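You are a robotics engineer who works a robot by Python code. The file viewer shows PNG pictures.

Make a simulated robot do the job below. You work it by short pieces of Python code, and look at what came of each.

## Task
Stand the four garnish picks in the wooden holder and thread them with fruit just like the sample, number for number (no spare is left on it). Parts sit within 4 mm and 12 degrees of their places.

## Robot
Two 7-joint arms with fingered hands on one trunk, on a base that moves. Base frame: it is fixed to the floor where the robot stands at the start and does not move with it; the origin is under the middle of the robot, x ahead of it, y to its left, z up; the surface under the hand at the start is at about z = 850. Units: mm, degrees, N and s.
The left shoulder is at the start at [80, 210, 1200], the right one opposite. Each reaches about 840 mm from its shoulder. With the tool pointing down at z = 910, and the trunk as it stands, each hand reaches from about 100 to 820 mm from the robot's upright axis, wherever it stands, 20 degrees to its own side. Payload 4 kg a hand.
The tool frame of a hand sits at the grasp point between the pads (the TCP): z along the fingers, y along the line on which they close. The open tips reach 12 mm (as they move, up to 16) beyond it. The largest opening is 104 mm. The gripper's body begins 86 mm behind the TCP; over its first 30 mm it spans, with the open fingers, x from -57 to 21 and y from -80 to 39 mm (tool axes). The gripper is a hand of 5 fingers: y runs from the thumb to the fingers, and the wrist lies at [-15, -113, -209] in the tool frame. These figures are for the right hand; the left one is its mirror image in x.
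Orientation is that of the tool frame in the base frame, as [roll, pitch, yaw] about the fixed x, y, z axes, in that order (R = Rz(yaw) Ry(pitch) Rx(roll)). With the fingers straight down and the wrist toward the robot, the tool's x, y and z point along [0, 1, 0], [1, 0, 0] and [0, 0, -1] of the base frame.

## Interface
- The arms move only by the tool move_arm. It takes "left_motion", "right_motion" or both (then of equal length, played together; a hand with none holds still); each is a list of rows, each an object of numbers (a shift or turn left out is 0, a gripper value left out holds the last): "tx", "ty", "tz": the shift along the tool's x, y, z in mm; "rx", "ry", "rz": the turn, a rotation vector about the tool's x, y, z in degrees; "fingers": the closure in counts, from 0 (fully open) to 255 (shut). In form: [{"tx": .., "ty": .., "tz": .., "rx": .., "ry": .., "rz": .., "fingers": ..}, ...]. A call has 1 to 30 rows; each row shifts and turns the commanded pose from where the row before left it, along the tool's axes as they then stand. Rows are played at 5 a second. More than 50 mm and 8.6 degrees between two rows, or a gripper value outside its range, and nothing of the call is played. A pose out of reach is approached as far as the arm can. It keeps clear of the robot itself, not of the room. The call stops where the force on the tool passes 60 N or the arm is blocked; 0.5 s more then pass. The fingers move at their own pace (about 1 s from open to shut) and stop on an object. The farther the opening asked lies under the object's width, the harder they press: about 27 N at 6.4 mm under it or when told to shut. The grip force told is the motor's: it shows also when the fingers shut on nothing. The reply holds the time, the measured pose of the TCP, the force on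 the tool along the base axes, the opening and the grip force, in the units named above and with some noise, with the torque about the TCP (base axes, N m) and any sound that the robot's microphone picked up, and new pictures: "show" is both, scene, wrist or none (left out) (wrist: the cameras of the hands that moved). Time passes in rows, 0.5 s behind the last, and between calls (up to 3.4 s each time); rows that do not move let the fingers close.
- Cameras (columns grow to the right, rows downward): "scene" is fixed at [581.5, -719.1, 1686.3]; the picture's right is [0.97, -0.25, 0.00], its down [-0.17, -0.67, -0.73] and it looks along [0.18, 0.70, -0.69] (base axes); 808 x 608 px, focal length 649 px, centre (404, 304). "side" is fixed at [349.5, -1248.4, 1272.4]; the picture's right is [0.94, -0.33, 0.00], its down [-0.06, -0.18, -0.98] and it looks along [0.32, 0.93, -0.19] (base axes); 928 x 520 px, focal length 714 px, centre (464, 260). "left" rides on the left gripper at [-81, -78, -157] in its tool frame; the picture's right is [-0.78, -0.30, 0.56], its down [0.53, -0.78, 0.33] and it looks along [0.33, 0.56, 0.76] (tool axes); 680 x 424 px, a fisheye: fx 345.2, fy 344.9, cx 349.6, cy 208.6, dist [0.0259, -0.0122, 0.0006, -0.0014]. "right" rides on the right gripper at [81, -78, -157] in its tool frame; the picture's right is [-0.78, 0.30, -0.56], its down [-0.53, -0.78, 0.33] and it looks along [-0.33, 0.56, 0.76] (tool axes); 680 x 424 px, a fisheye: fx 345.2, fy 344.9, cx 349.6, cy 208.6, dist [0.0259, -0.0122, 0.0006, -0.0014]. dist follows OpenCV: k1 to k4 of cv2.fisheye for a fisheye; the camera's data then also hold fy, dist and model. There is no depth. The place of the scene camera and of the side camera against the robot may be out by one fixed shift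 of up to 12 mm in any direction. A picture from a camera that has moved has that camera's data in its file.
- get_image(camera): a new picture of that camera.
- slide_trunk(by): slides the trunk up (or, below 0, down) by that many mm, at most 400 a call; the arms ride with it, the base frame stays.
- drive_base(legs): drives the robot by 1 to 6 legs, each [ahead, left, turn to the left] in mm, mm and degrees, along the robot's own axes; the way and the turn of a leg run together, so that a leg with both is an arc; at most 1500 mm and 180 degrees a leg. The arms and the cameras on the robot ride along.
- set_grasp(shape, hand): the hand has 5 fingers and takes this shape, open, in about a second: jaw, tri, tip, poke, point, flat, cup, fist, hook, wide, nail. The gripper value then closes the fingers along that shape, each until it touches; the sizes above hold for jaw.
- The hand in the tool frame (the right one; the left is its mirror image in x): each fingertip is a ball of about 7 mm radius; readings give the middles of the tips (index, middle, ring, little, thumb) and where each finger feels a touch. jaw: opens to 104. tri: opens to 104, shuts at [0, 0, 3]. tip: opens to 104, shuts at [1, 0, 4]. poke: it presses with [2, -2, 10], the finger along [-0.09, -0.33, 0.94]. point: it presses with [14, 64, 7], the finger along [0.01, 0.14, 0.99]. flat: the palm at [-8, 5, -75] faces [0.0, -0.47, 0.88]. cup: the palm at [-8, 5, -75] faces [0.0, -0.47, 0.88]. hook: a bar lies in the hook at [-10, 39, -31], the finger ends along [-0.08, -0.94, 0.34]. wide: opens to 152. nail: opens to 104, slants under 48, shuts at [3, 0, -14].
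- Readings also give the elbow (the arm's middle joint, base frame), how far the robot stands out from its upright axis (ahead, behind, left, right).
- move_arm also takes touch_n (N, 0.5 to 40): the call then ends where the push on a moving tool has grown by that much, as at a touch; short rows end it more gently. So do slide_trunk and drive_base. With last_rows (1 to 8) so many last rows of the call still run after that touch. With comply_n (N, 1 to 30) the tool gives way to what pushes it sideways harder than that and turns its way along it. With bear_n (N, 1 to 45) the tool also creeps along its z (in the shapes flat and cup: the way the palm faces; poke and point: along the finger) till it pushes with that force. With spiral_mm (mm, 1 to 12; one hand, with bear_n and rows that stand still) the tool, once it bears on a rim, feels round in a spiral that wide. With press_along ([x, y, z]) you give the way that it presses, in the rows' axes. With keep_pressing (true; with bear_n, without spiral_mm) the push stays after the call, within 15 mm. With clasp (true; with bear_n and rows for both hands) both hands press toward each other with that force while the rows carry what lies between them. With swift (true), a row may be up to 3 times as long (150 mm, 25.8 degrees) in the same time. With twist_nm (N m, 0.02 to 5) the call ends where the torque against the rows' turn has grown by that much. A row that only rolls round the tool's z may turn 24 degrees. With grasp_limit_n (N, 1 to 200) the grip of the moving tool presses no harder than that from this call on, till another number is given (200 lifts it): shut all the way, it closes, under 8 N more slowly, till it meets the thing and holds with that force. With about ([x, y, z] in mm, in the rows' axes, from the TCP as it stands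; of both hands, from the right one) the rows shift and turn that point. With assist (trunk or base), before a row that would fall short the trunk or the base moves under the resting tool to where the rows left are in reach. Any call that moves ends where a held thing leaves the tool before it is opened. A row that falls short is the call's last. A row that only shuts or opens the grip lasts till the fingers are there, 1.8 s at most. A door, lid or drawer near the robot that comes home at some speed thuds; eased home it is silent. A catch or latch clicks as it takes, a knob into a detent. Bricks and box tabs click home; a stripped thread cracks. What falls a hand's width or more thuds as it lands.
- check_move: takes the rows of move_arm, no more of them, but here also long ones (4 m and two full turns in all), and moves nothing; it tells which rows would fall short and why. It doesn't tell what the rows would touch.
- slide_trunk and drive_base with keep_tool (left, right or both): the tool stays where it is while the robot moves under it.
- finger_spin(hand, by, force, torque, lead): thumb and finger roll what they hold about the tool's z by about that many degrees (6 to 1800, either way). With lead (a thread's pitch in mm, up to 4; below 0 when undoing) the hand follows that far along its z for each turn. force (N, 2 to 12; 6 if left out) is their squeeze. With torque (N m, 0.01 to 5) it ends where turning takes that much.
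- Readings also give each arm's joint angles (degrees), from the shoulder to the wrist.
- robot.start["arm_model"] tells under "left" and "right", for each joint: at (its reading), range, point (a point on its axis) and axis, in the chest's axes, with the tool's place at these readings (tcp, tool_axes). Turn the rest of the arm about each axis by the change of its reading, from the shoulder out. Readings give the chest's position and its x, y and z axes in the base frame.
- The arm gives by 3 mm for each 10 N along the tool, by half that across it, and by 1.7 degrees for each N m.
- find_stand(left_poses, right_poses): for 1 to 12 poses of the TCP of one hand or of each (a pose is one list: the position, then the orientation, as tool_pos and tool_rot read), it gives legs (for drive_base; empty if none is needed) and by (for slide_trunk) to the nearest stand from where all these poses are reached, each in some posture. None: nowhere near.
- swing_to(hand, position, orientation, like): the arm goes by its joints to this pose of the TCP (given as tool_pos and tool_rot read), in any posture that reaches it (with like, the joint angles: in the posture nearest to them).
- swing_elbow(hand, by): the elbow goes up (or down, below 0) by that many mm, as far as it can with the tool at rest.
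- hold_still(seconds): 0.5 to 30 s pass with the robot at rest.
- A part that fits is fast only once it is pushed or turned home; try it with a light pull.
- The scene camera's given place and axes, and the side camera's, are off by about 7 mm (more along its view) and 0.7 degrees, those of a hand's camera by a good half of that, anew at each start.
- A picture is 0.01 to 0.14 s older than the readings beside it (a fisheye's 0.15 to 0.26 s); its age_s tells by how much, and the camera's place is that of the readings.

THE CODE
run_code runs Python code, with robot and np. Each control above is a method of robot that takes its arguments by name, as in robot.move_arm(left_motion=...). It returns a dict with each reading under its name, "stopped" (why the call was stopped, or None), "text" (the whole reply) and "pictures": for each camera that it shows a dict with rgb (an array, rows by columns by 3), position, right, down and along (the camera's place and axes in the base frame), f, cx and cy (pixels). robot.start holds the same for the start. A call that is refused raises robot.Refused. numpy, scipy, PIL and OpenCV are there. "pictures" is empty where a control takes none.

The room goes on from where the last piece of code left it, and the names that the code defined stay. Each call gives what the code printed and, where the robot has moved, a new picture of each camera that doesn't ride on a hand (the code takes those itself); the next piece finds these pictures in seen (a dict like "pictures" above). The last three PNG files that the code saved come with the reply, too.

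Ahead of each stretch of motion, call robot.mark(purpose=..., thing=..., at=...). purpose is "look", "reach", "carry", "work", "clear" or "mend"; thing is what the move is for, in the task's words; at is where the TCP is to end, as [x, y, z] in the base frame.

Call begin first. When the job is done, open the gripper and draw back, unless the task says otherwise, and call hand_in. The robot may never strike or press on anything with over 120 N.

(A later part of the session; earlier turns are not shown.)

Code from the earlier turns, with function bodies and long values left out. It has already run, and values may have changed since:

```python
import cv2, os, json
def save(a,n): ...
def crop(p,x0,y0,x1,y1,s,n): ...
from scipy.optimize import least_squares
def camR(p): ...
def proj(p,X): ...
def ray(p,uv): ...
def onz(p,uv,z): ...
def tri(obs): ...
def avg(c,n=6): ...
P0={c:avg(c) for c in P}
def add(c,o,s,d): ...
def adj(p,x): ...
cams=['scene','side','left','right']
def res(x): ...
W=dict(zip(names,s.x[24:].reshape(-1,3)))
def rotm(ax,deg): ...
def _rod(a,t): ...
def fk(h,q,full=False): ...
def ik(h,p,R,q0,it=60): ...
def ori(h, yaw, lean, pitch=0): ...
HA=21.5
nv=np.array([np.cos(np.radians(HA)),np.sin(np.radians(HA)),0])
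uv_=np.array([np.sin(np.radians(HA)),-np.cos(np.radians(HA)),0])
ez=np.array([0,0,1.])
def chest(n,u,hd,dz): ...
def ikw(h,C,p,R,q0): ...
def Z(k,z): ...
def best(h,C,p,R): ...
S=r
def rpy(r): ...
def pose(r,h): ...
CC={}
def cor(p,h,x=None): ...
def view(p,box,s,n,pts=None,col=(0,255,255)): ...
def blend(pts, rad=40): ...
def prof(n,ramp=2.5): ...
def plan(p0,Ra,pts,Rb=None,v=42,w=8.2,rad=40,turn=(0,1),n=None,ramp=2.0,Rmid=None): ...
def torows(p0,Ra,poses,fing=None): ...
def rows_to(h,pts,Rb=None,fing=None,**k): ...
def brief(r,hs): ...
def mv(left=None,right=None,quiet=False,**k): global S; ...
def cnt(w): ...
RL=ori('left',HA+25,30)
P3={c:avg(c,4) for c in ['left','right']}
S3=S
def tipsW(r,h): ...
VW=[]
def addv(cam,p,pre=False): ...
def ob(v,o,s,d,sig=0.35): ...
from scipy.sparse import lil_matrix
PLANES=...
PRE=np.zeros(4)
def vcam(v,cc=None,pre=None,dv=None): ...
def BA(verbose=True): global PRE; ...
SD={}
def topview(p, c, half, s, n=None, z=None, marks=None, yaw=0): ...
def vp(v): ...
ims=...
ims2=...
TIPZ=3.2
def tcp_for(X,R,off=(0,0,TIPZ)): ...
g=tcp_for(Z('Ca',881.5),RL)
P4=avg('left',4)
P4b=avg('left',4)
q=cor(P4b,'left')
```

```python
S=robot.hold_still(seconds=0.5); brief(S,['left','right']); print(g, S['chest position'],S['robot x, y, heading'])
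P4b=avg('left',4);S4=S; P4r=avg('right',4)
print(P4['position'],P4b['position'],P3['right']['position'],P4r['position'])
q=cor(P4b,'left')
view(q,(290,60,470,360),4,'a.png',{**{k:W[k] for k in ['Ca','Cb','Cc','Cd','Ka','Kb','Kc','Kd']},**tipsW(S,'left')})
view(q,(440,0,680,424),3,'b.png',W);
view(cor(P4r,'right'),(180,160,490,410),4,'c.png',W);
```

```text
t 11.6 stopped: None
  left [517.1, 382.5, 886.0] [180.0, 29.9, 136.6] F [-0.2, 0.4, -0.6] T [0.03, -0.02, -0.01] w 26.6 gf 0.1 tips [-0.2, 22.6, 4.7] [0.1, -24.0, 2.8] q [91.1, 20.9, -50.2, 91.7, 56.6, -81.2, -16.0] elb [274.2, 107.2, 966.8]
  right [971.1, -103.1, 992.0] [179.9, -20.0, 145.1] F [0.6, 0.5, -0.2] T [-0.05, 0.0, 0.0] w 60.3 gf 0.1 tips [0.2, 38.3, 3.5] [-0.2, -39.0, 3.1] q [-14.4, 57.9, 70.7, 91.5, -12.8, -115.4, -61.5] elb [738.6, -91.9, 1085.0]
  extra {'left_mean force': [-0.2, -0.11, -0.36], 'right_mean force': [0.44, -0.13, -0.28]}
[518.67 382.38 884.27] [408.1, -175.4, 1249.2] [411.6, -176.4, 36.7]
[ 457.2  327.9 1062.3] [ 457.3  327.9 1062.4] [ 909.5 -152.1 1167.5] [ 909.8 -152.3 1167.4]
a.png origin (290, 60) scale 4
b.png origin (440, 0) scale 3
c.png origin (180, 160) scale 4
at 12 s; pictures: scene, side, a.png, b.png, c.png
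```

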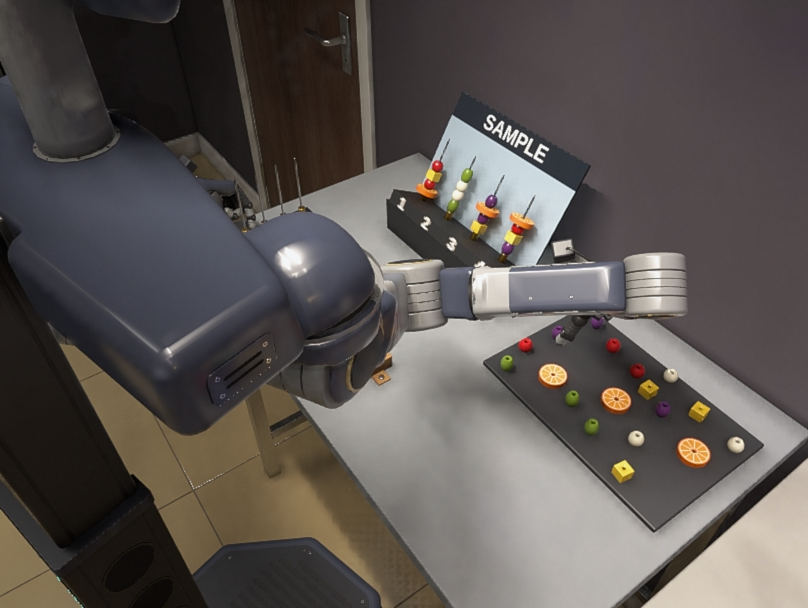

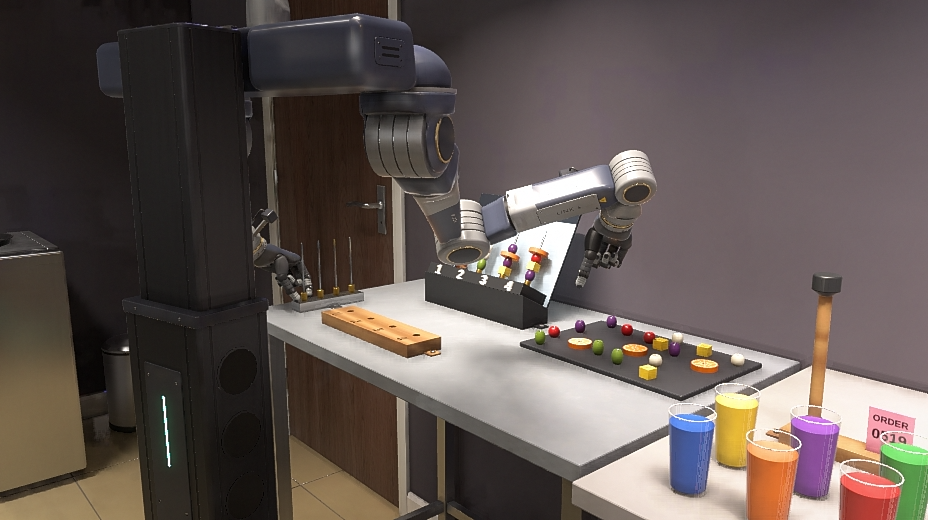

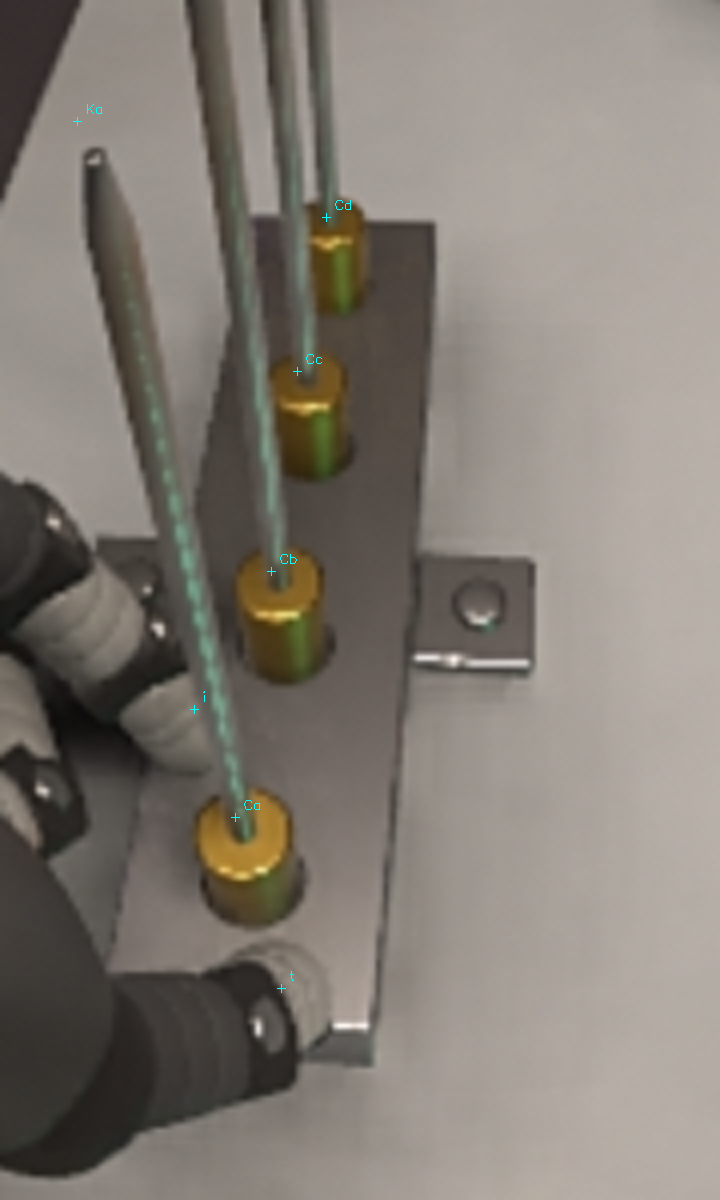

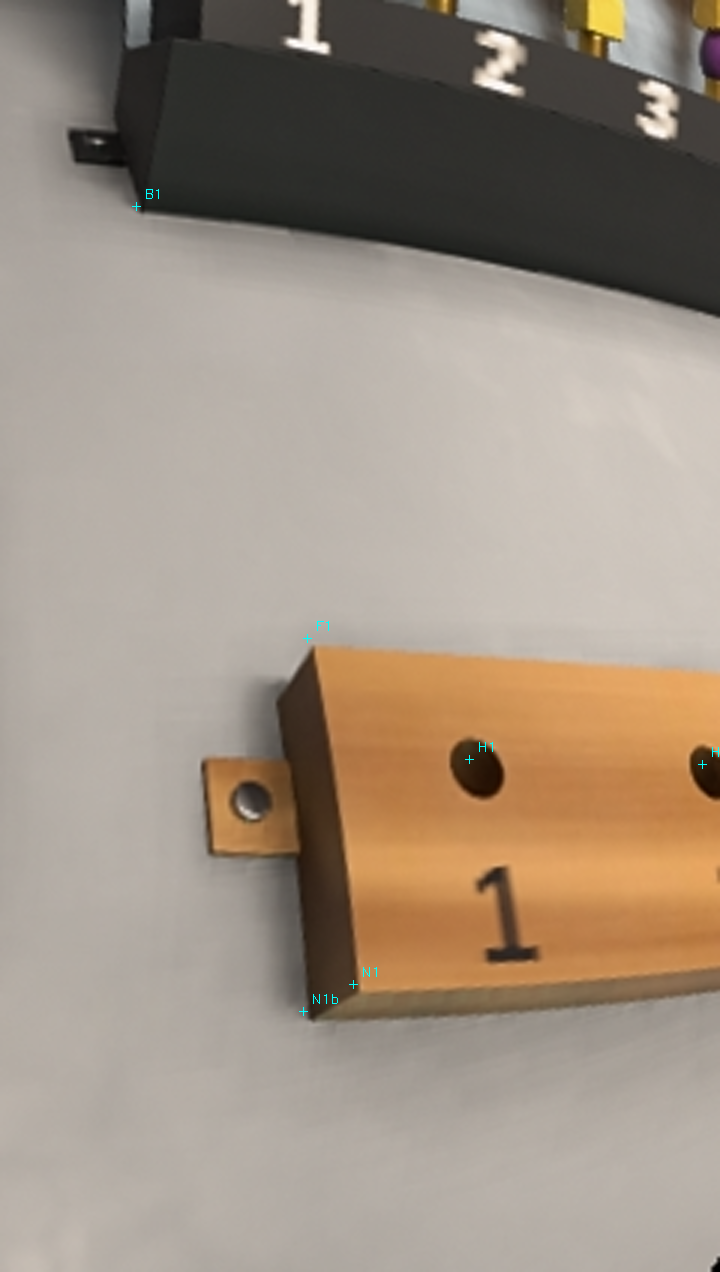

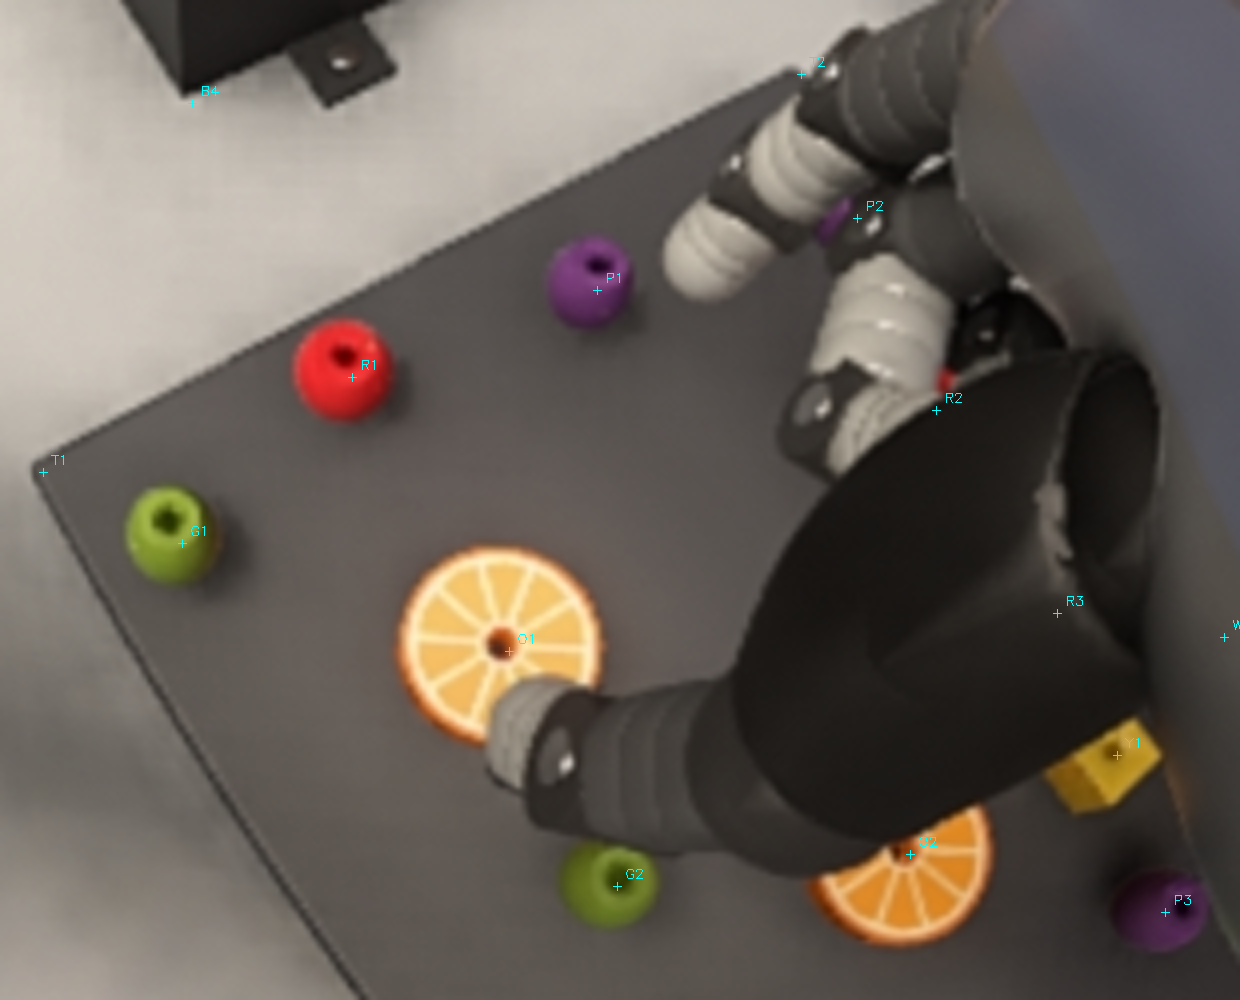

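```python
import inspect
v=addv('left',P4b)
ob(v,(290,60),4,dict(Ca=(243,831),Cb=(279,583),Cc=(308,379),Cd=(334,221)))
ob(v,(290,60),4,dict(Ka=(95,156)),0.8)
ob(v,(440,0),3,dict(H1=(477,768),F1=(315,647),N1=(359,992),N1b=(311,1022),B1=(141,213)),0.45)
p,R=pose(S4,'left')
v['fix']=[(p+R@[0,22.6,3.4],np.array([290,60])+np.array([186,728])/4,1.2),(p+R@[0,-23.6,3.0],np.array([290,60])+np.array([279,994])/4,1.2)]
DVS=(1.0,0.13)
def BA(verbose=True):
    global PRE
    cnts={}
    for v in VW:
        for k in v['obs']: cnts[k]=cnts.get(k,0)+1
    nm=sorted(k for k in cnts if cnts[k]>=2); ix={k:i for i,k in enumerate(nm)}
    X0=np.array([W[k] if k in W else tri([(vcam(v),v['obs'][k][0]) for v in VW if k in v['obs']]) for k in nm])
    nV=len(VW); o1=28; o2=28+6*nV
    pk=[]
    for v in VW:
        ks=[k for k in v['obs'] if k in ix]; pk.append((ks,[ix[k] for k in ks],np.array([v['obs'][k][0] for k in ks]).reshape(-1,2),np.array([v['obs'][k][1] for k in ks]).reshape(-1,1)))
    def res(x,sp=False):
        X=x[o2:].reshape(-1,3);r=[];dep=[]
        for i,c in enumerate(cams):
            s=(8,0.5) if i<2 else (2.5,0.3)
            r+=list(x[6*i:6*i+3]/s[0])+list(x[6*i+3:6*i+6]/s[1])
            if sp: dep+=[[6*i+j] for j in range(6)]
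        r+=list(x[24:28]/np.array([3,3,0.7,0.3]))
        if sp: dep+=[[24+j] for j in range(4)]
        for j,v in enumerate(VW):
            i=cams.index(v['cam']); dv=x[o1+6*j:o1+6*j+6]
            r+=list(dv[:3]/DVS[0])+list(dv[3:]/DVS[1])
            q=vcam(v,x[6*i:6*i+6],x[24:28],dv); ks,ids,U,sg=pk[j]
            base=list(range(6*i,6*i+6))+list(range(o1+6*j,o1+6*j+6))+([24,25,26,27] if v['pre'] else [])
            if sp: dep+=[[o1+6*j+a] for a in range(6)]
            if ids:
                r+=list(((np.atleast_2d(proj(q,X[ids]))-U)/sg).ravel())
                if sp:
                    for a in ids: dep+=[base+[o2+3*a,o2+3*a+1,o2+3*a+2]]*2
            for Xf,u,s in v['fix']:
                r+=list((proj(cor(v['p'],v['cam'],x[6*i:6*i+6]),Xf)-u)/s)
                if sp: dep+=[base]*2
        for g in PLANES:
            g=[ix[k] for k in g if k in ix]
            if len(g)>1:
                z=X[g,2]; r+=list((z-z.mean())/0.3)
                if sp: dep+=[[o2+3*a+2 for a in g]]*len(g)
        return (np.array(r),dep) if sp else np.array(r)
    x0=np.r_[np.concatenate([CC[c] for c in cams]),PRE,np.concatenate([v.get('dv',np.zeros(6)) for v in VW]),X0.ravel()]
    r,dep=res(x0,True); J=lil_matrix((len(r),len(x0)))
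    for a,d in enumerate(dep): J[a,d]=1
    from scipy.optimize._numdiff import approx_derivative,group_columns
    gr=group_columns(J)
    jac=lambda x: approx_derivative(res,x,method='2-point',abs_step=1e-4,sparsity=(J,gr)).toarray()
    s=least_squares(res,x0,jac=jac,loss='soft_l1',f_scale=2,max_nfev=25)
    x=s.x; sd=np.sqrt(np.diag(np.linalg.inv(s.jac.T@s.jac)))
    for i,c in enumerate(cams): CC[c]=x[6*i:6*i+6]
    PRE=x[24:28]
    for j,v in enumerate(VW): v['dv']=x[o1+6*j:o1+6*j+6]
    W.update(dict(zip(nm,x[o2:].reshape(-1,3)))); SD.update(dict(zip(nm,sd[o2:].reshape(-1,3))))
    if verbose:
        print('rms',np.sqrt(np.mean(s.fun**2)),'pre',PRE)
        for i,c in enumerate(cams): print(c,CC[c],sd[6*i:6*i+6])
        for j,v in enumerate(VW):
            q=vcam(v); e={k:np.linalg.norm(proj(q,W[k])-v['obs'][k][0]) for k in v['obs'] if k in ix}
            bad={k:round(float(a),1) for k,a in e.items() if a>1.0}
            fx=[proj(cor(v['p'],v['cam']),Xf)-u for Xf,u,s in v['fix']]
            if j>=2: print(j,v['cam'],v['dv'],bad,fx)
BA()
def seenfrom(v,X):
    # where world point X lies in the frame of this view's pose readings
    a=vcam(v); b=cor(v['p'],v['cam']); return b['position']+camR(b)@camR(a).T@(X-a['position'])
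for k in ['Ca','Ka','H1','H4','N1b']: print(k,W[k],seenfrom(VW[-1],W[k]))
p,R=pose(S,'left'); X=seenfrom(VW[-1],W['Ca']-5.5*ez); print('grasp point in tool',R.T@(X-p))
```

```text
rms 0.5818863334285337 pre [-0.33 -0.13  0.13 -0.  ]
scene [-3.22 -1.28 26.26 -0.33 -0.56  0.11] [2.59 2.27 2.24 0.1  0.12 0.09]
side [-4.54 -1.26  3.63  0.31 -0.07  0.26] [3.16 2.29 3.06 0.08 0.12 0.07]
left [ 1.76 -3.01 -4.33 -0.11  0.21  0.15] [0.57 0.66 1.45 0.11 0.12 0.11]
right [ 1.67 -1.26  1.12  0.02  0.33  0.42] [0.71 0.72 1.26 0.11 0.12 0.11]
2 left [-0.95  0.15 -0.04  0.02  0.02  0.02] {'N1': 1.1} []
3 right [ 0.91 -0.16  0.31 -0.06 -0.01 -0.09] {} []
4 left [-0.7  -0.66  0.46 -0.    0.06  0.  ] {'Ka': 1.1} []
5 right [-0.46  0.11  0.93 -0.02 -0.04  0.02] {} []
6 left [-0.18 -0.16 -1.21 -0.03 -0.01 -0.03] {} [array([ 1.14, -0.02]), array([0.68, 0.87])]
7 right [ 0.54 -0.03 -1.2   0.08  0.03 -0.01] {} [array([-0.24, -0.31]), array([-0.77,  0.87])]
8 left [ 0.96  0.49  0.68 -0.03  0.    0.02] {'Ka': 1.3} [array([-0.45, -2.07]), array([-0.6 ,  0.05])]
Ca [520.02 378.75 891.32] [519.09 378.32 890.66]
Ka [ 520.67  379.07 1007.78] [ 519.73  378.59 1007.13]
H1 [601.21 234.88 877.08] [600.22 234.43 876.36]
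H4 [686.45  17.49 877.07] [685.39  17.01 876.26]
N1b [540.61 251.45 852.25] [539.64 251.04 851.54]
grasp point in tool [-3.32 -1.67  2.87]
at 12 s; pictures: none, as the robot has not moved
```

```python
mv(left=[dict(tx=-2.6,ty=-1.0,tz=1.2,fingers=cnt(24)),dict(fingers=255),dict()],grasp_limit_n=20)
print(S['text'])
P5=avg('left',4);S5=S
q=cor(P5,'left')
view(q,(290,60,470,360),4,'a.png',{**{k:W[k] for k in ['Ca','Cb','Cc','Cd','Ka']},**tipsW(S,'left')});
```

```text
t 13.5 stopped: None
  left [519.7, 378.1, 886.1] [180.0, 29.9, 136.6] F [0.5, 0.7, 0.9] T [-0.01, -0.07, -0.01] w 6.2 gf 20.7 tips [-0.8, 9.6, 4.1] [-0.2, -11.8, 2.3] q [91.3, 20.2, -50.3, 92.4, 56.1, -81.4, -15.9] elb [277.3, 100.4, 961.3]
  extra {'left_mean force': [1.24, 0.26, -0.06], 'left_touch': [[0.4, 6.2, 4.0], None, None, None, [0.4, -7.4, 2.2]], 'right_mean force': [-0.3, -0.11, 0.12], "left joints allow a turn about the tool's z of": [150.0, -180.0]}
clock: 13.5
left_tool_pos: [519.7, 378.1, 886.1]
left_tool_rot: [180.0, 29.9, 136.6]
left_force: [0.5, 0.7, 0.9]
left_mean force: [1.24, 0.26, -0.06]
left_wrist_torque: [-0.01, -0.07, -0.01]
left_gripper_width: 6.2
left_finger_force: 20.7
left_shape: tip
left_fingertips: [[-0.8, 9.6, 4.1], [9.7, -4.2, -54.2], [25.0, -7.0, -62.5], [36.2, -6.4, -66.8], [-0.2, -11.8, 2.3]]
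left_touch: [[0.4, 6.2, 4.0], -, -, -, [0.4, -7.4, 2.2]]
left_joint angles: [91.3, 20.2, -50.3, 92.4, 56.1, -81.4, -15.9]
left_elbow: [277.3, 100.4, 961.3]
right_tool_pos: [971.3, -103.1, 992.0]
right_tool_rot: [179.9, -20.0, 145.1]
right_force: [-0.5, 0.0, -0.4]
right_mean force: [-0.3, -0.11, 0.12]
right_wrist_torque: [0.0, 0.0, -0.01]
right_gripper_width: 60.3
right_finger_force: 0.2
right_shape: tip
right_fingertips: [[0.2, 38.3, 3.5], [-9.3, -3.5, -46.8], [-25.6, -6.6, -55.0], [-37.0, -8.0, -62.4], [-0.2, -39.0, 3.1]]
right_joint angles: [-14.4, 57.9, 70.7, 91.5, -12.8, -115.4, -61.5]
right_elbow: [738.6, -91.9, 1085.0]
left joints allow a turn about the tool's z of: [150.0, -180.0]
trunk travel left (down, up): [-625.0, 215.0]
robot x, y, heading: [411.6, -176.4, 36.7]
stands out: [557.0, 270.0, 532.0, 455.0]
chest position: [408.4, -175.3, 1249.2]
chest axes: [[0.8023, 0.5969, -0.0025], [-0.5969, 0.8023, -0.0005], [0.0017, 0.0019, 1.0]]
a.png origin (290, 60) scale 4
at 13 s; pictures: scene, side, a.png
```

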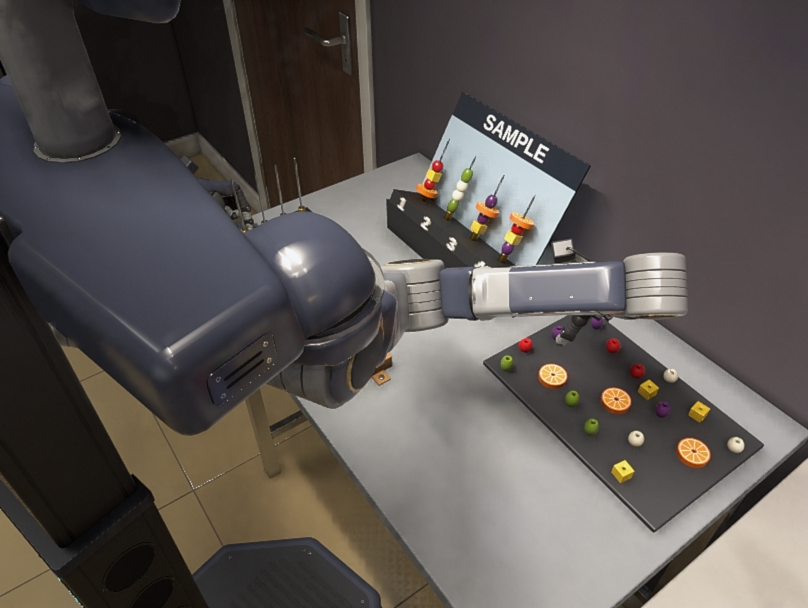

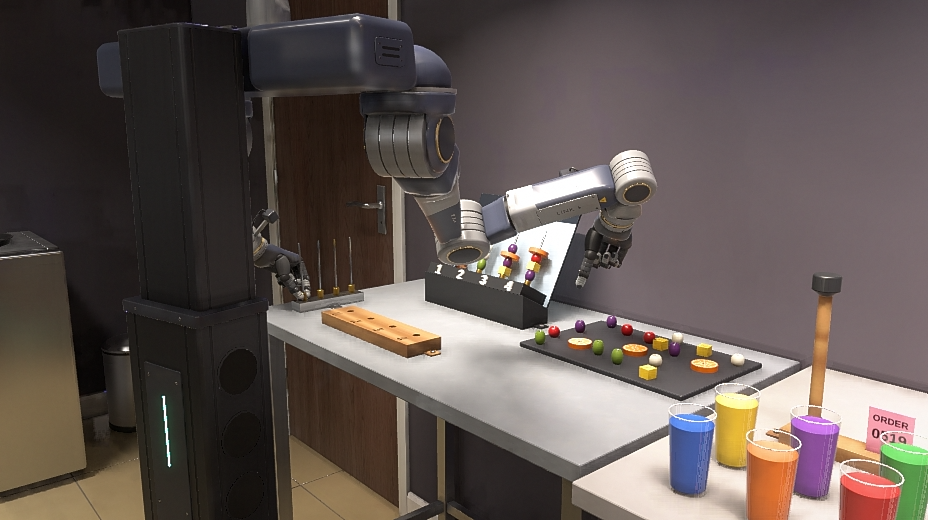

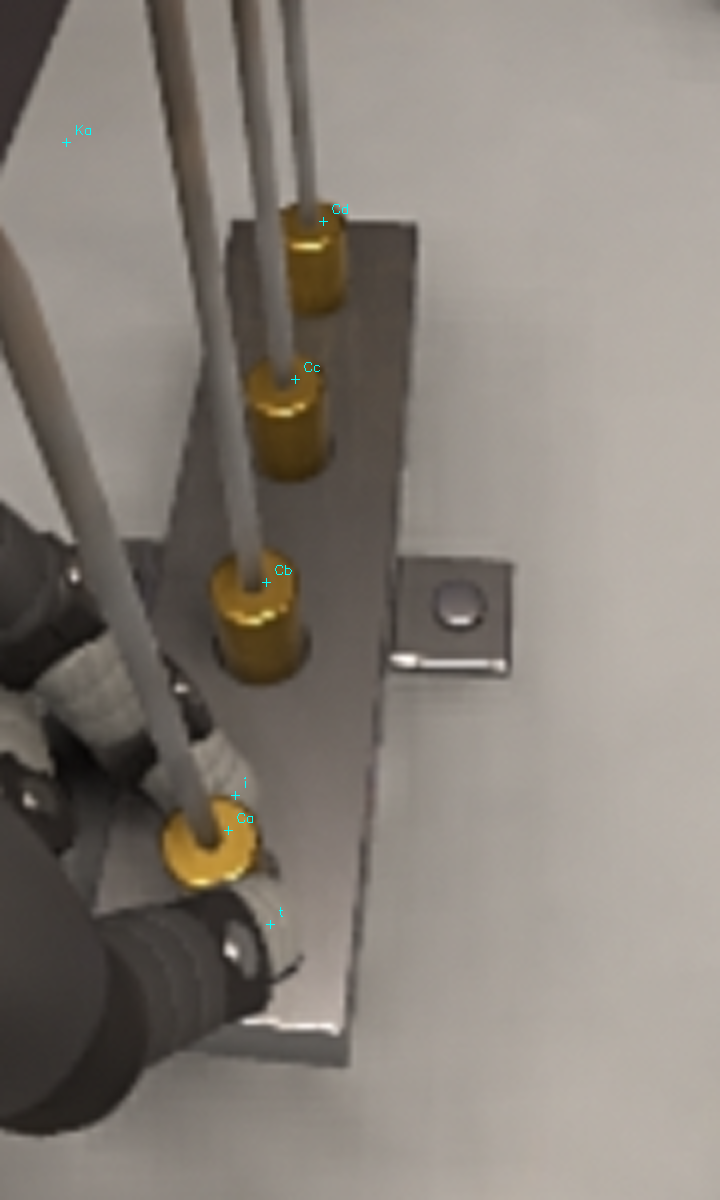

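```python
view(P5['left'],(250,60,390,320),4,'a.png');
```

```text
Traceback (most recent call last):
  File "code24", line 2, in <module>
    view(P5['left'],(250,60,390,320),4,'a.png');
         ~~^^^^^^^^
KeyError: 'left'
at 13 s; pictures: none, as the robot has not moved
```

```python
view(P5,(250,60,390,320),4,'a.png');
```

```text
a.png origin (250, 60) scale 4
at 13 s; pictures: a.png
```

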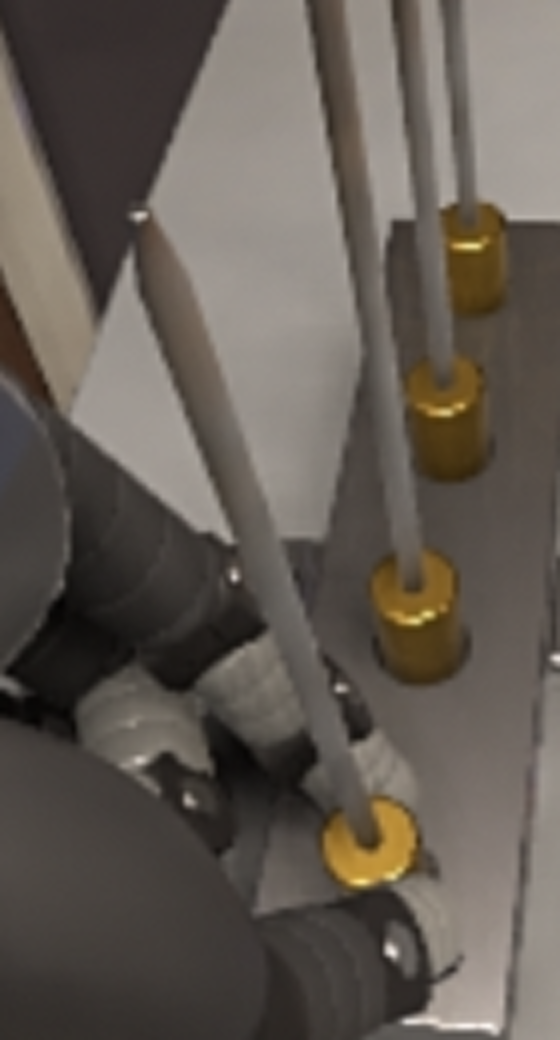

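```python
# camera pose in the tool frame
def toolcam(p,r,h):
    q=cor(p,h); t,R=pose(r,h); o=dict(q); o['position']=R.T@(q['position']-t); o['right'],o['down'],o['along']=(R.T@camR(q)).T; return o
TL=toolcam(P5,S5,'left'); print(TL['position'])
def pickpose(uc,uk,y0=-0.6,Lk=117.5):
    d=ray(TL,uc); o=TL['position']; c=o+d*(y0-o[1])/d[1]
    e=ray(TL,uk); b=e@(o-c); t=-b-np.sqrt(b*b-((o-c)@(o-c)-Lk**2)); k=o+e*t
    return c,(k-c)/Lk
for y0 in(-1.5,-0.6,0.3):
    c,a=pickpose(np.array([250,60])+np.array([371,843])/4,np.array([250,60])+np.array([140,213])/4,y0)
    p,R=pose(S,'left'); print(c,a,'world',p+R@c,R@a,np.degrees(np.arccos((R@a)[2])))
```

```text
[ -84.38  -79.57 -160.14]
[-1.3  -1.5  -8.44] [-0.47 -0.06 -0.88] world [516.43 379.13 894.07] [-0.06 -0.02  1.  ] 3.841280157952972
[-0.34 -0.6  -6.7 ] [-0.47 -0.04 -0.88] world [517.08 379.75 892.07] [-0.06 -0.01  1.  ] 3.23720192287178
[ 0.62  0.3  -4.95] [-0.47 -0.03 -0.88] world [517.73 380.38 890.08] [-0.05  0.    1.  ] 2.705616710333018
at 13 s; pictures: none, as the robot has not moved
```

```python
def upright(R,a):
    w=R@a; ax=np.cross(w,ez); s=np.linalg.norm(ax)
    return R if s<1e-9 else rotm(ax,np.degrees(np.arcsin(s)))@R
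def chain(h,segs,fing=None):
    # segs: list of (pts,Rb,kwargs); one list of rows
    p0,Ra=pose(S,h); p,R=p0,Ra; poses=[]
    for pts,Rb,k in segs:
        ps=plan(p,R,pts,Rb,**k); poses+=ps; p,R=ps[-1]
    return torows(p0,Ra,poses,fing)
c,a=pickpose(np.array([250,60])+np.array([371,843])/4,np.array([250,60])+np.array([140,213])/4,-0.3)
FOOT=35.0
p,R=pose(S,'left')
Ru=upright(ori('left',HA+15,30),a)
bot=c-a*FOOT
end=W['H4']+ez*16-uv_*24-Ru@bot
def lift_carry(h,p,R,lift,pts,Rb,**k):
    poses=[(p+ez*z,R) for z in lift]
    poses+=plan(poses[-1][0],R,pts,Rb,**k)
    return torows(p,R,poses)
L=lift_carry('left',p,R,[4,12,24],[p+ez*45-nv*32+uv_*25,end+ez*18-uv_*50,end],Ru,rad=35,v=42)
print(len(L),end); print(robot.check_move(left_motion=L)['text'])
robot.mark(purpose='carry',thing='garnish pick',at=[float(x) for x in end])
mv(left=L+[{}])
P6=avg('left',4);S6=S;P6r=avg('right',4)
view(cor(P6,'left'),(250,60,680,424),3,'a.png',W)
view(cor(P6r,'right'),(0,120,150,330),5,'b.png',W);
```

```text
15 [679.41  37.6  922.65]
every row is in reach
left fingertips at the last pose, as now bent (base frame): [[688.0, 41.0, 919.0], [656.0, 63.0, 966.0], [643.0, 76.0, 965.0], [636.0, 85.0, 965.0], [669.0, 30.0, 921.0]]
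t 18.4 stopped: None
  left [677.2, 34.5, 923.1] [-177.5, 27.9, 127.4] F [0.2, 0.3, -0.7] T [0.0, -0.03, 0.0] w 6.4 gf 20.3 tips [-0.6, 9.2, 3.8] [-2.2, -12.5, 2.2] q [38.0, -24.3, -53.6, 127.1, -0.9, -71.9, 15.5] elb [293.7, -89.1, 978.5]
  extra {'left_touch': [[0.3, 5.9, 4.7], None, None, None, [-0.7, -7.6, 2.2]], "left joints allow a turn about the tool's z of": [250.0, -120.0]}
a.png origin (250, 60) scale 3
b.png origin (0, 120) scale 5
at 18 s; pictures: scene, side, a.png, b.png
```

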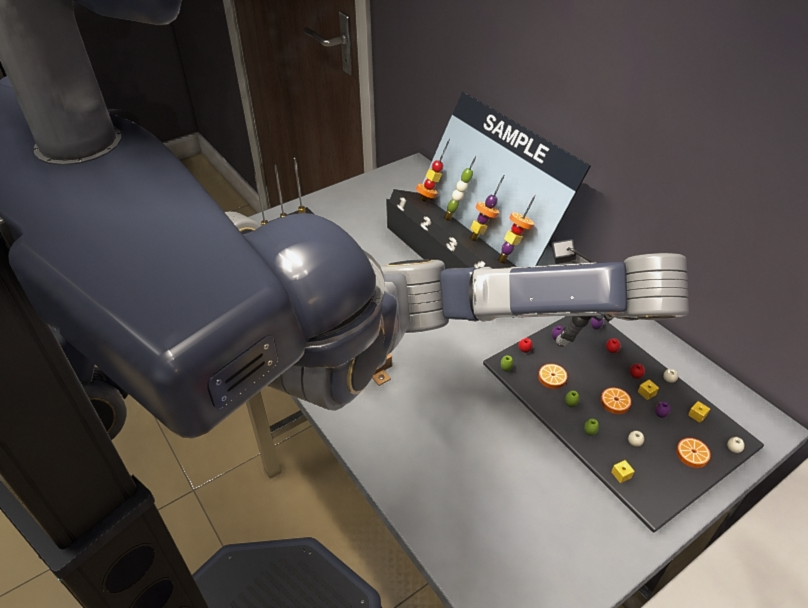

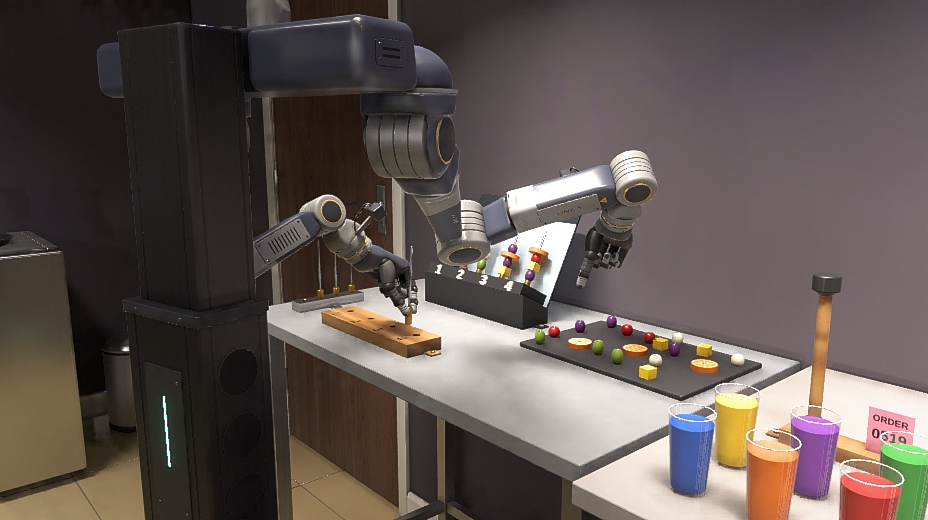

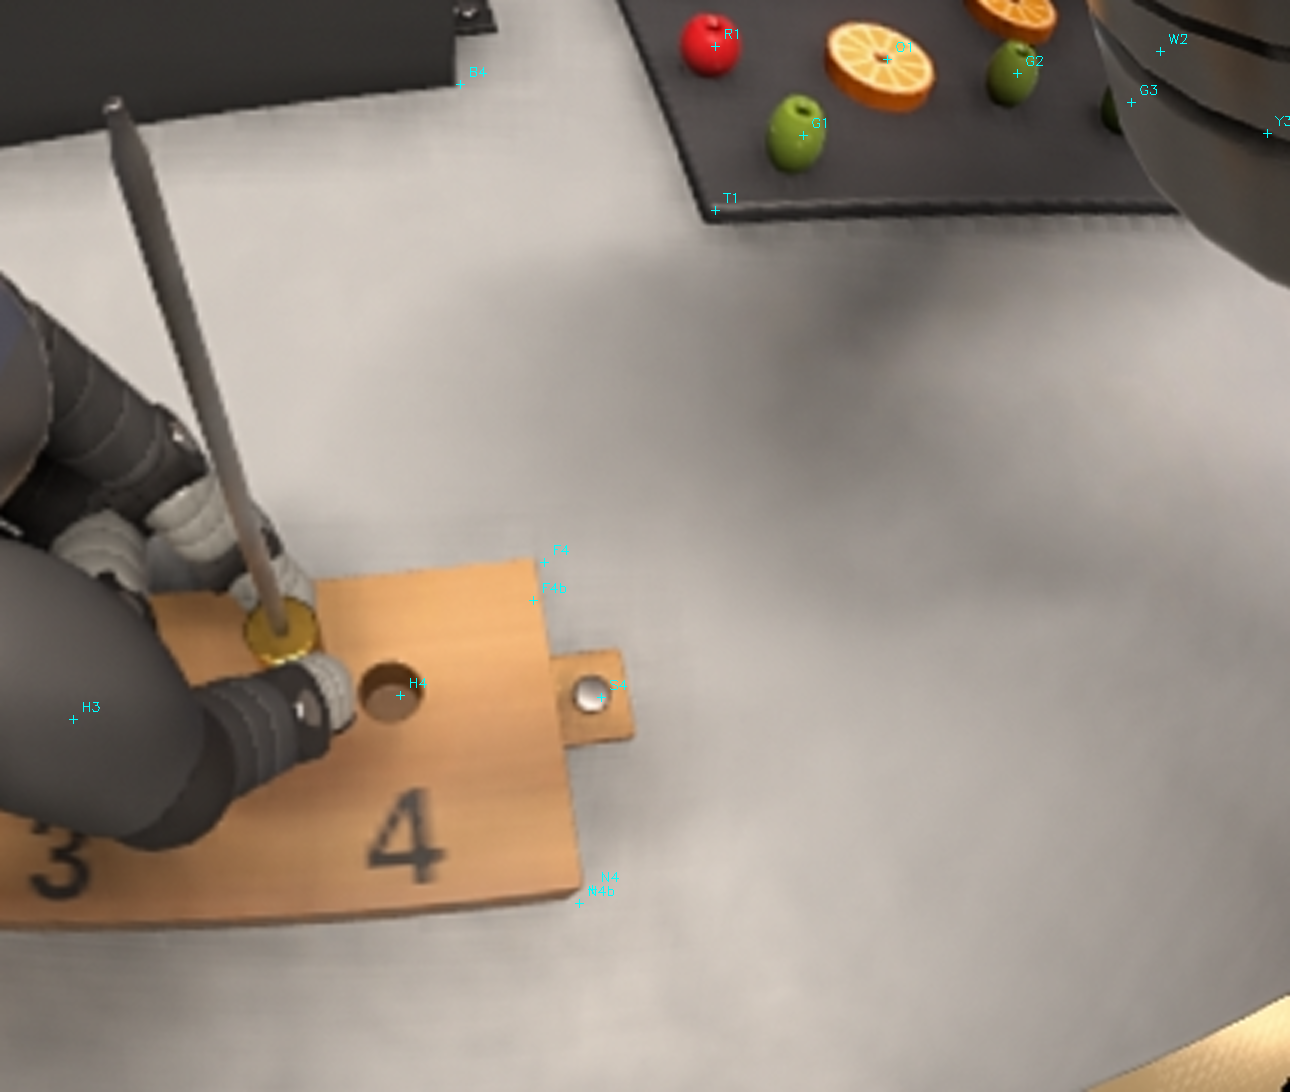

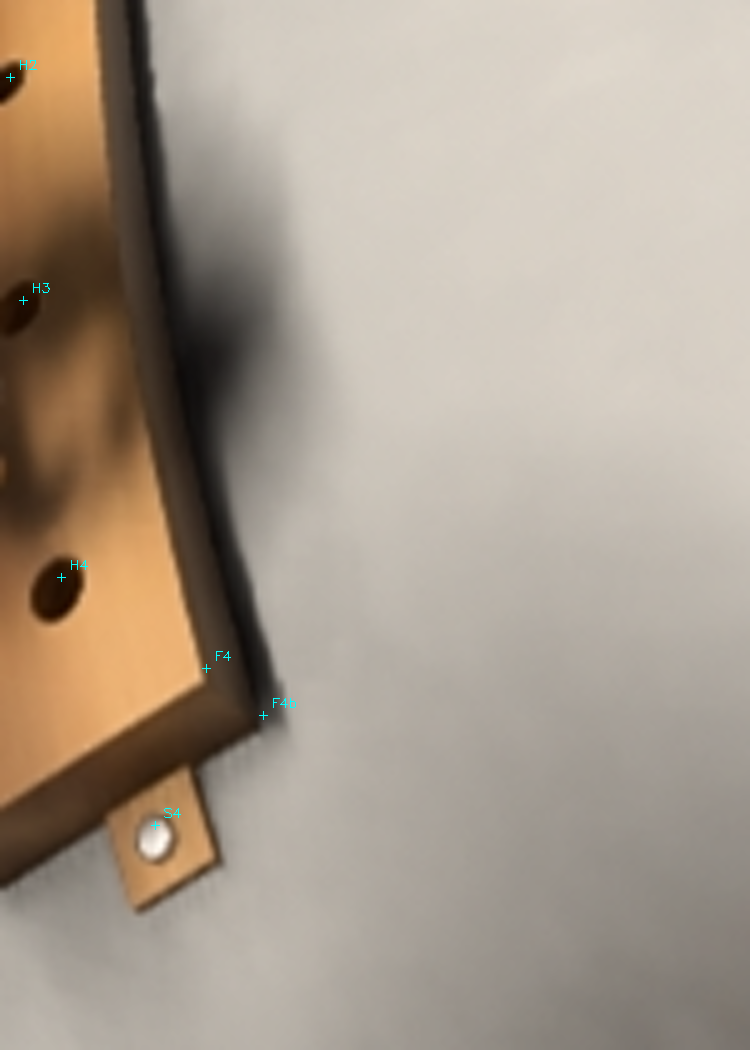

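```python
v=addv('left',P6)
ob(v,(250,60),3,dict(H4=(391,692),F4=(534,558),N4=(582,886),S4=(591,693),B4=(455,87),R1=(710,44),G1=(796,133),O1=(883,57),G2=(1013,72)),0.4)
BA()
P6s=avg('side',4)
c,a=pickpose(np.array([250,60])+np.array([282,632])/3,np.array([250,60])+np.array([113,105])/3,-0.3)
p,R=pose(S,'left'); print(c,a,R@a)
def trueof(v,X):
    a=vcam(v); b=cor(v['p'],v['cam']); return a['position']+camR(a)@camR(b).T@(X-b['position'])
view(cor(P6s,'side'),(380,235,450,365),9,'a.png',dict(top=trueof(v,p+R@c),tip=trueof(v,p+R@(c+117.5*a)),bot=trueof(v,p+R@(c-35*a)),H4=W['H4'],H3=W['H3']))
view(P6,(320,235,410,315),10,'b.png')
print(W['H4'],seenfrom(v,W['H4']),W['N4b'])
```

```text
rms 0.5921038845395624 pre [-0.11  0.29  0.05 -0.01]
scene [-3.6  -1.97 27.18 -0.34 -0.54  0.1 ] [2.44 2.22 2.19 0.1  0.12 0.09]
side [-4.92 -1.48  5.02  0.32 -0.07  0.23] [2.92 2.26 2.98 0.08 0.11 0.07]
left [ 2.17 -2.99 -4.62 -0.08  0.13  0.15] [0.55 0.65 1.41 0.11 0.11 0.1 ]
right [ 1.44 -1.46  1.02  0.03  0.37  0.42] [0.69 0.71 1.26 0.11 0.11 0.11]
2 left [-0.74  0.07 -0.2   0.01  0.06  0.03] {'N1': 1.1} []
3 right [ 0.72 -0.04  0.3  -0.06 -0.02 -0.09] {} []
4 left [-0.69 -0.51  0.35 -0.    0.06  0.  ] {'Ka': 1.1} []
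5 right [-0.48  0.23  0.95 -0.   -0.04  0.02] {} []
6 left [-0.07  0.06 -1.23 -0.03 -0.03 -0.04] {} [array([0.97, 0.06]), array([0.38, 0.85])]
7 right [ 0.57  0.43 -1.17  0.08  0.03 -0.01] {} [array([-0.08,  0.05]), array([-0.5,  1.2])]
8 left [ 1.15  0.83  0.67 -0.02 -0.01  0.02] {'Ka': 1.3} [array([-0.63, -1.99]), array([-0.89,  0.03])]
9 left [-0.29 -1.71  0.24 -0.   -0.01  0.  ] {} []
[-0.41 -0.3  -5.42] [-0.48  0.03 -0.88] [0.06 0.03 1.  ]
a.png origin (380, 235) scale 9
b.png origin (320, 235) scale 10
[686.55  18.02 877.35] [686.81  19.74 877.1 ] [654.02 -35.53 852.46]
at 18 s; pictures: a.png, b.png
```

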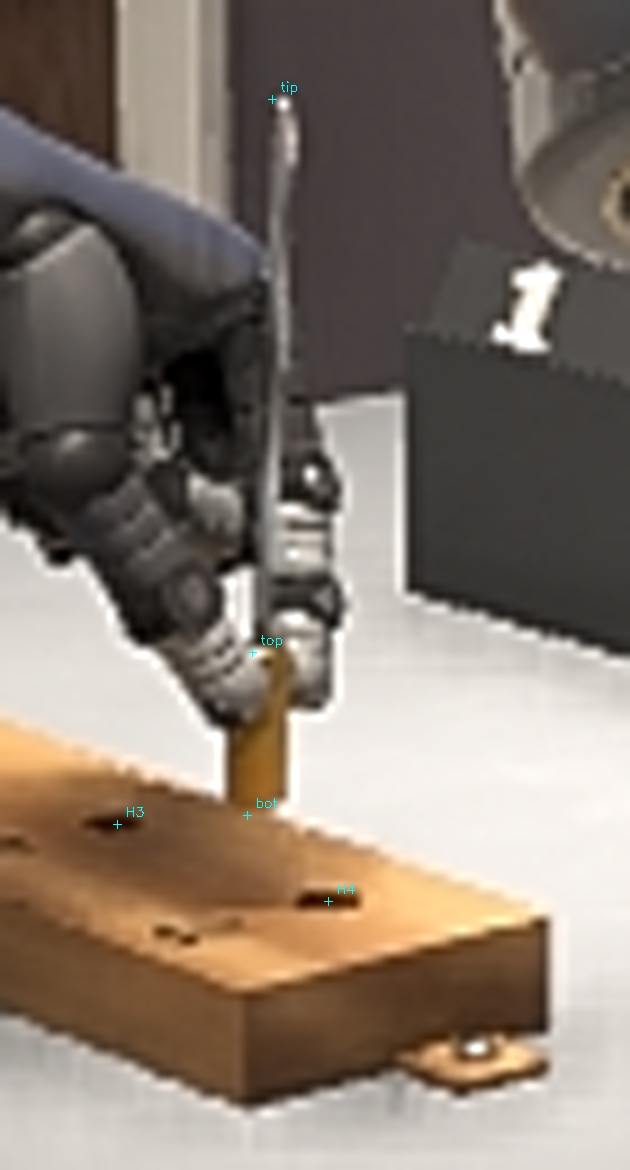

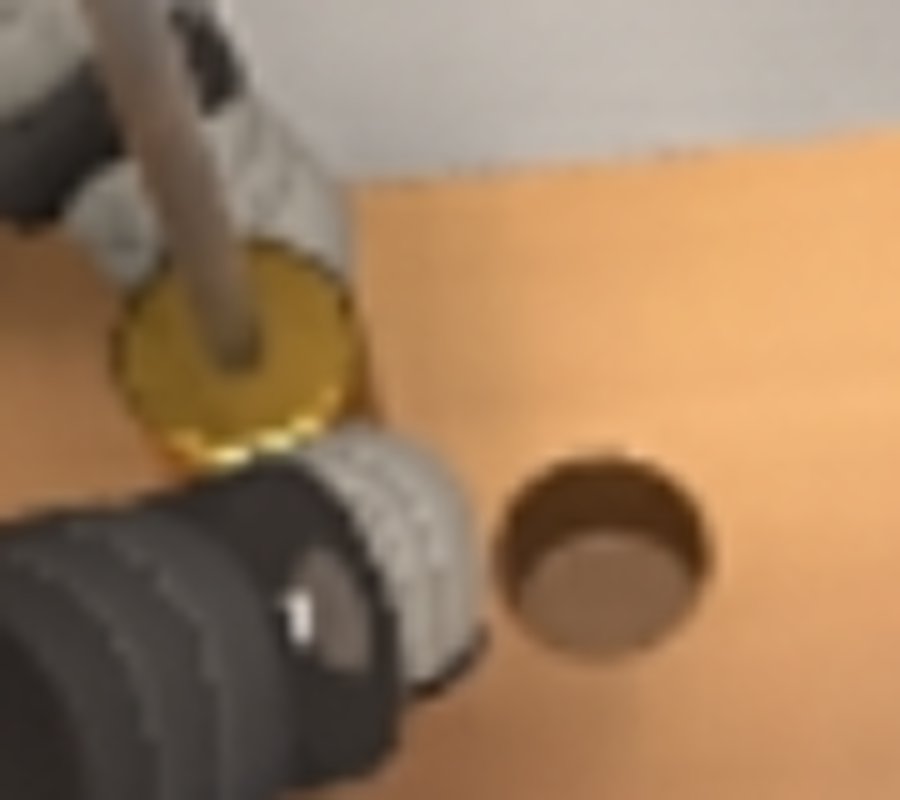

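```python
for pp,ss in [(P0['left'],robot.start),(P3['left'],S3),(P4b,S4),(P5,S5),(P6,S6)]:
    t,R=pose(ss,'left'); print(R.T@(pp['position']-t),R.T@pp['along'],R.T@pp['right'])
q=vcam(v); qs=cor(P6s,'side')
top=np.array([320,235])+np.array([236,352])/10; tip=np.array([250,60])+np.array([113,105])/3
for d in (180,184,188,192):
    X=q['position']+ray(q,top)*d; print(d,X,(proj(qs,X)-[380,235])*9)
print('tip',tri([(q,tip),(qs,np.array([380,235])+np.array([284,103])/9)]))
print('used',np.linalg.norm(c-TL['position']),trueof(v,p+R@c) if False else '')
view(P6s,(385,290,445,360),14,'a.png');
```

```text
[ -82.91  -78.73 -156.02] [0.34 0.56 0.76] [-0.78 -0.3   0.56]
[ -83.73  -79.69 -157.88] [0.34 0.56 0.76] [-0.78 -0.29  0.56]
[ -82.79  -80.76 -155.88] [0.34 0.55 0.76] [-0.78 -0.29  0.56]
[ -79.96  -78.98 -156.81] [0.33 0.56 0.76] [-0.78 -0.29  0.56]
[ -80.54  -77.81 -156.09] [0.33 0.56 0.76] [-0.78 -0.29  0.56]
180 [673.52  31.62 940.51] [245.8  600.73]
184 [674.72  32.55 936.81] [250.55 616.31]
188 [675.92  33.48 933.11] [255.29 631.85]
192 [677.12  34.41 929.41] [260.01 647.34]
tip [ 685.59   38.66 1044.61]
used 193.06377888621066 
a.png origin (385, 290) scale 14
at 18 s; pictures: a.png
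```

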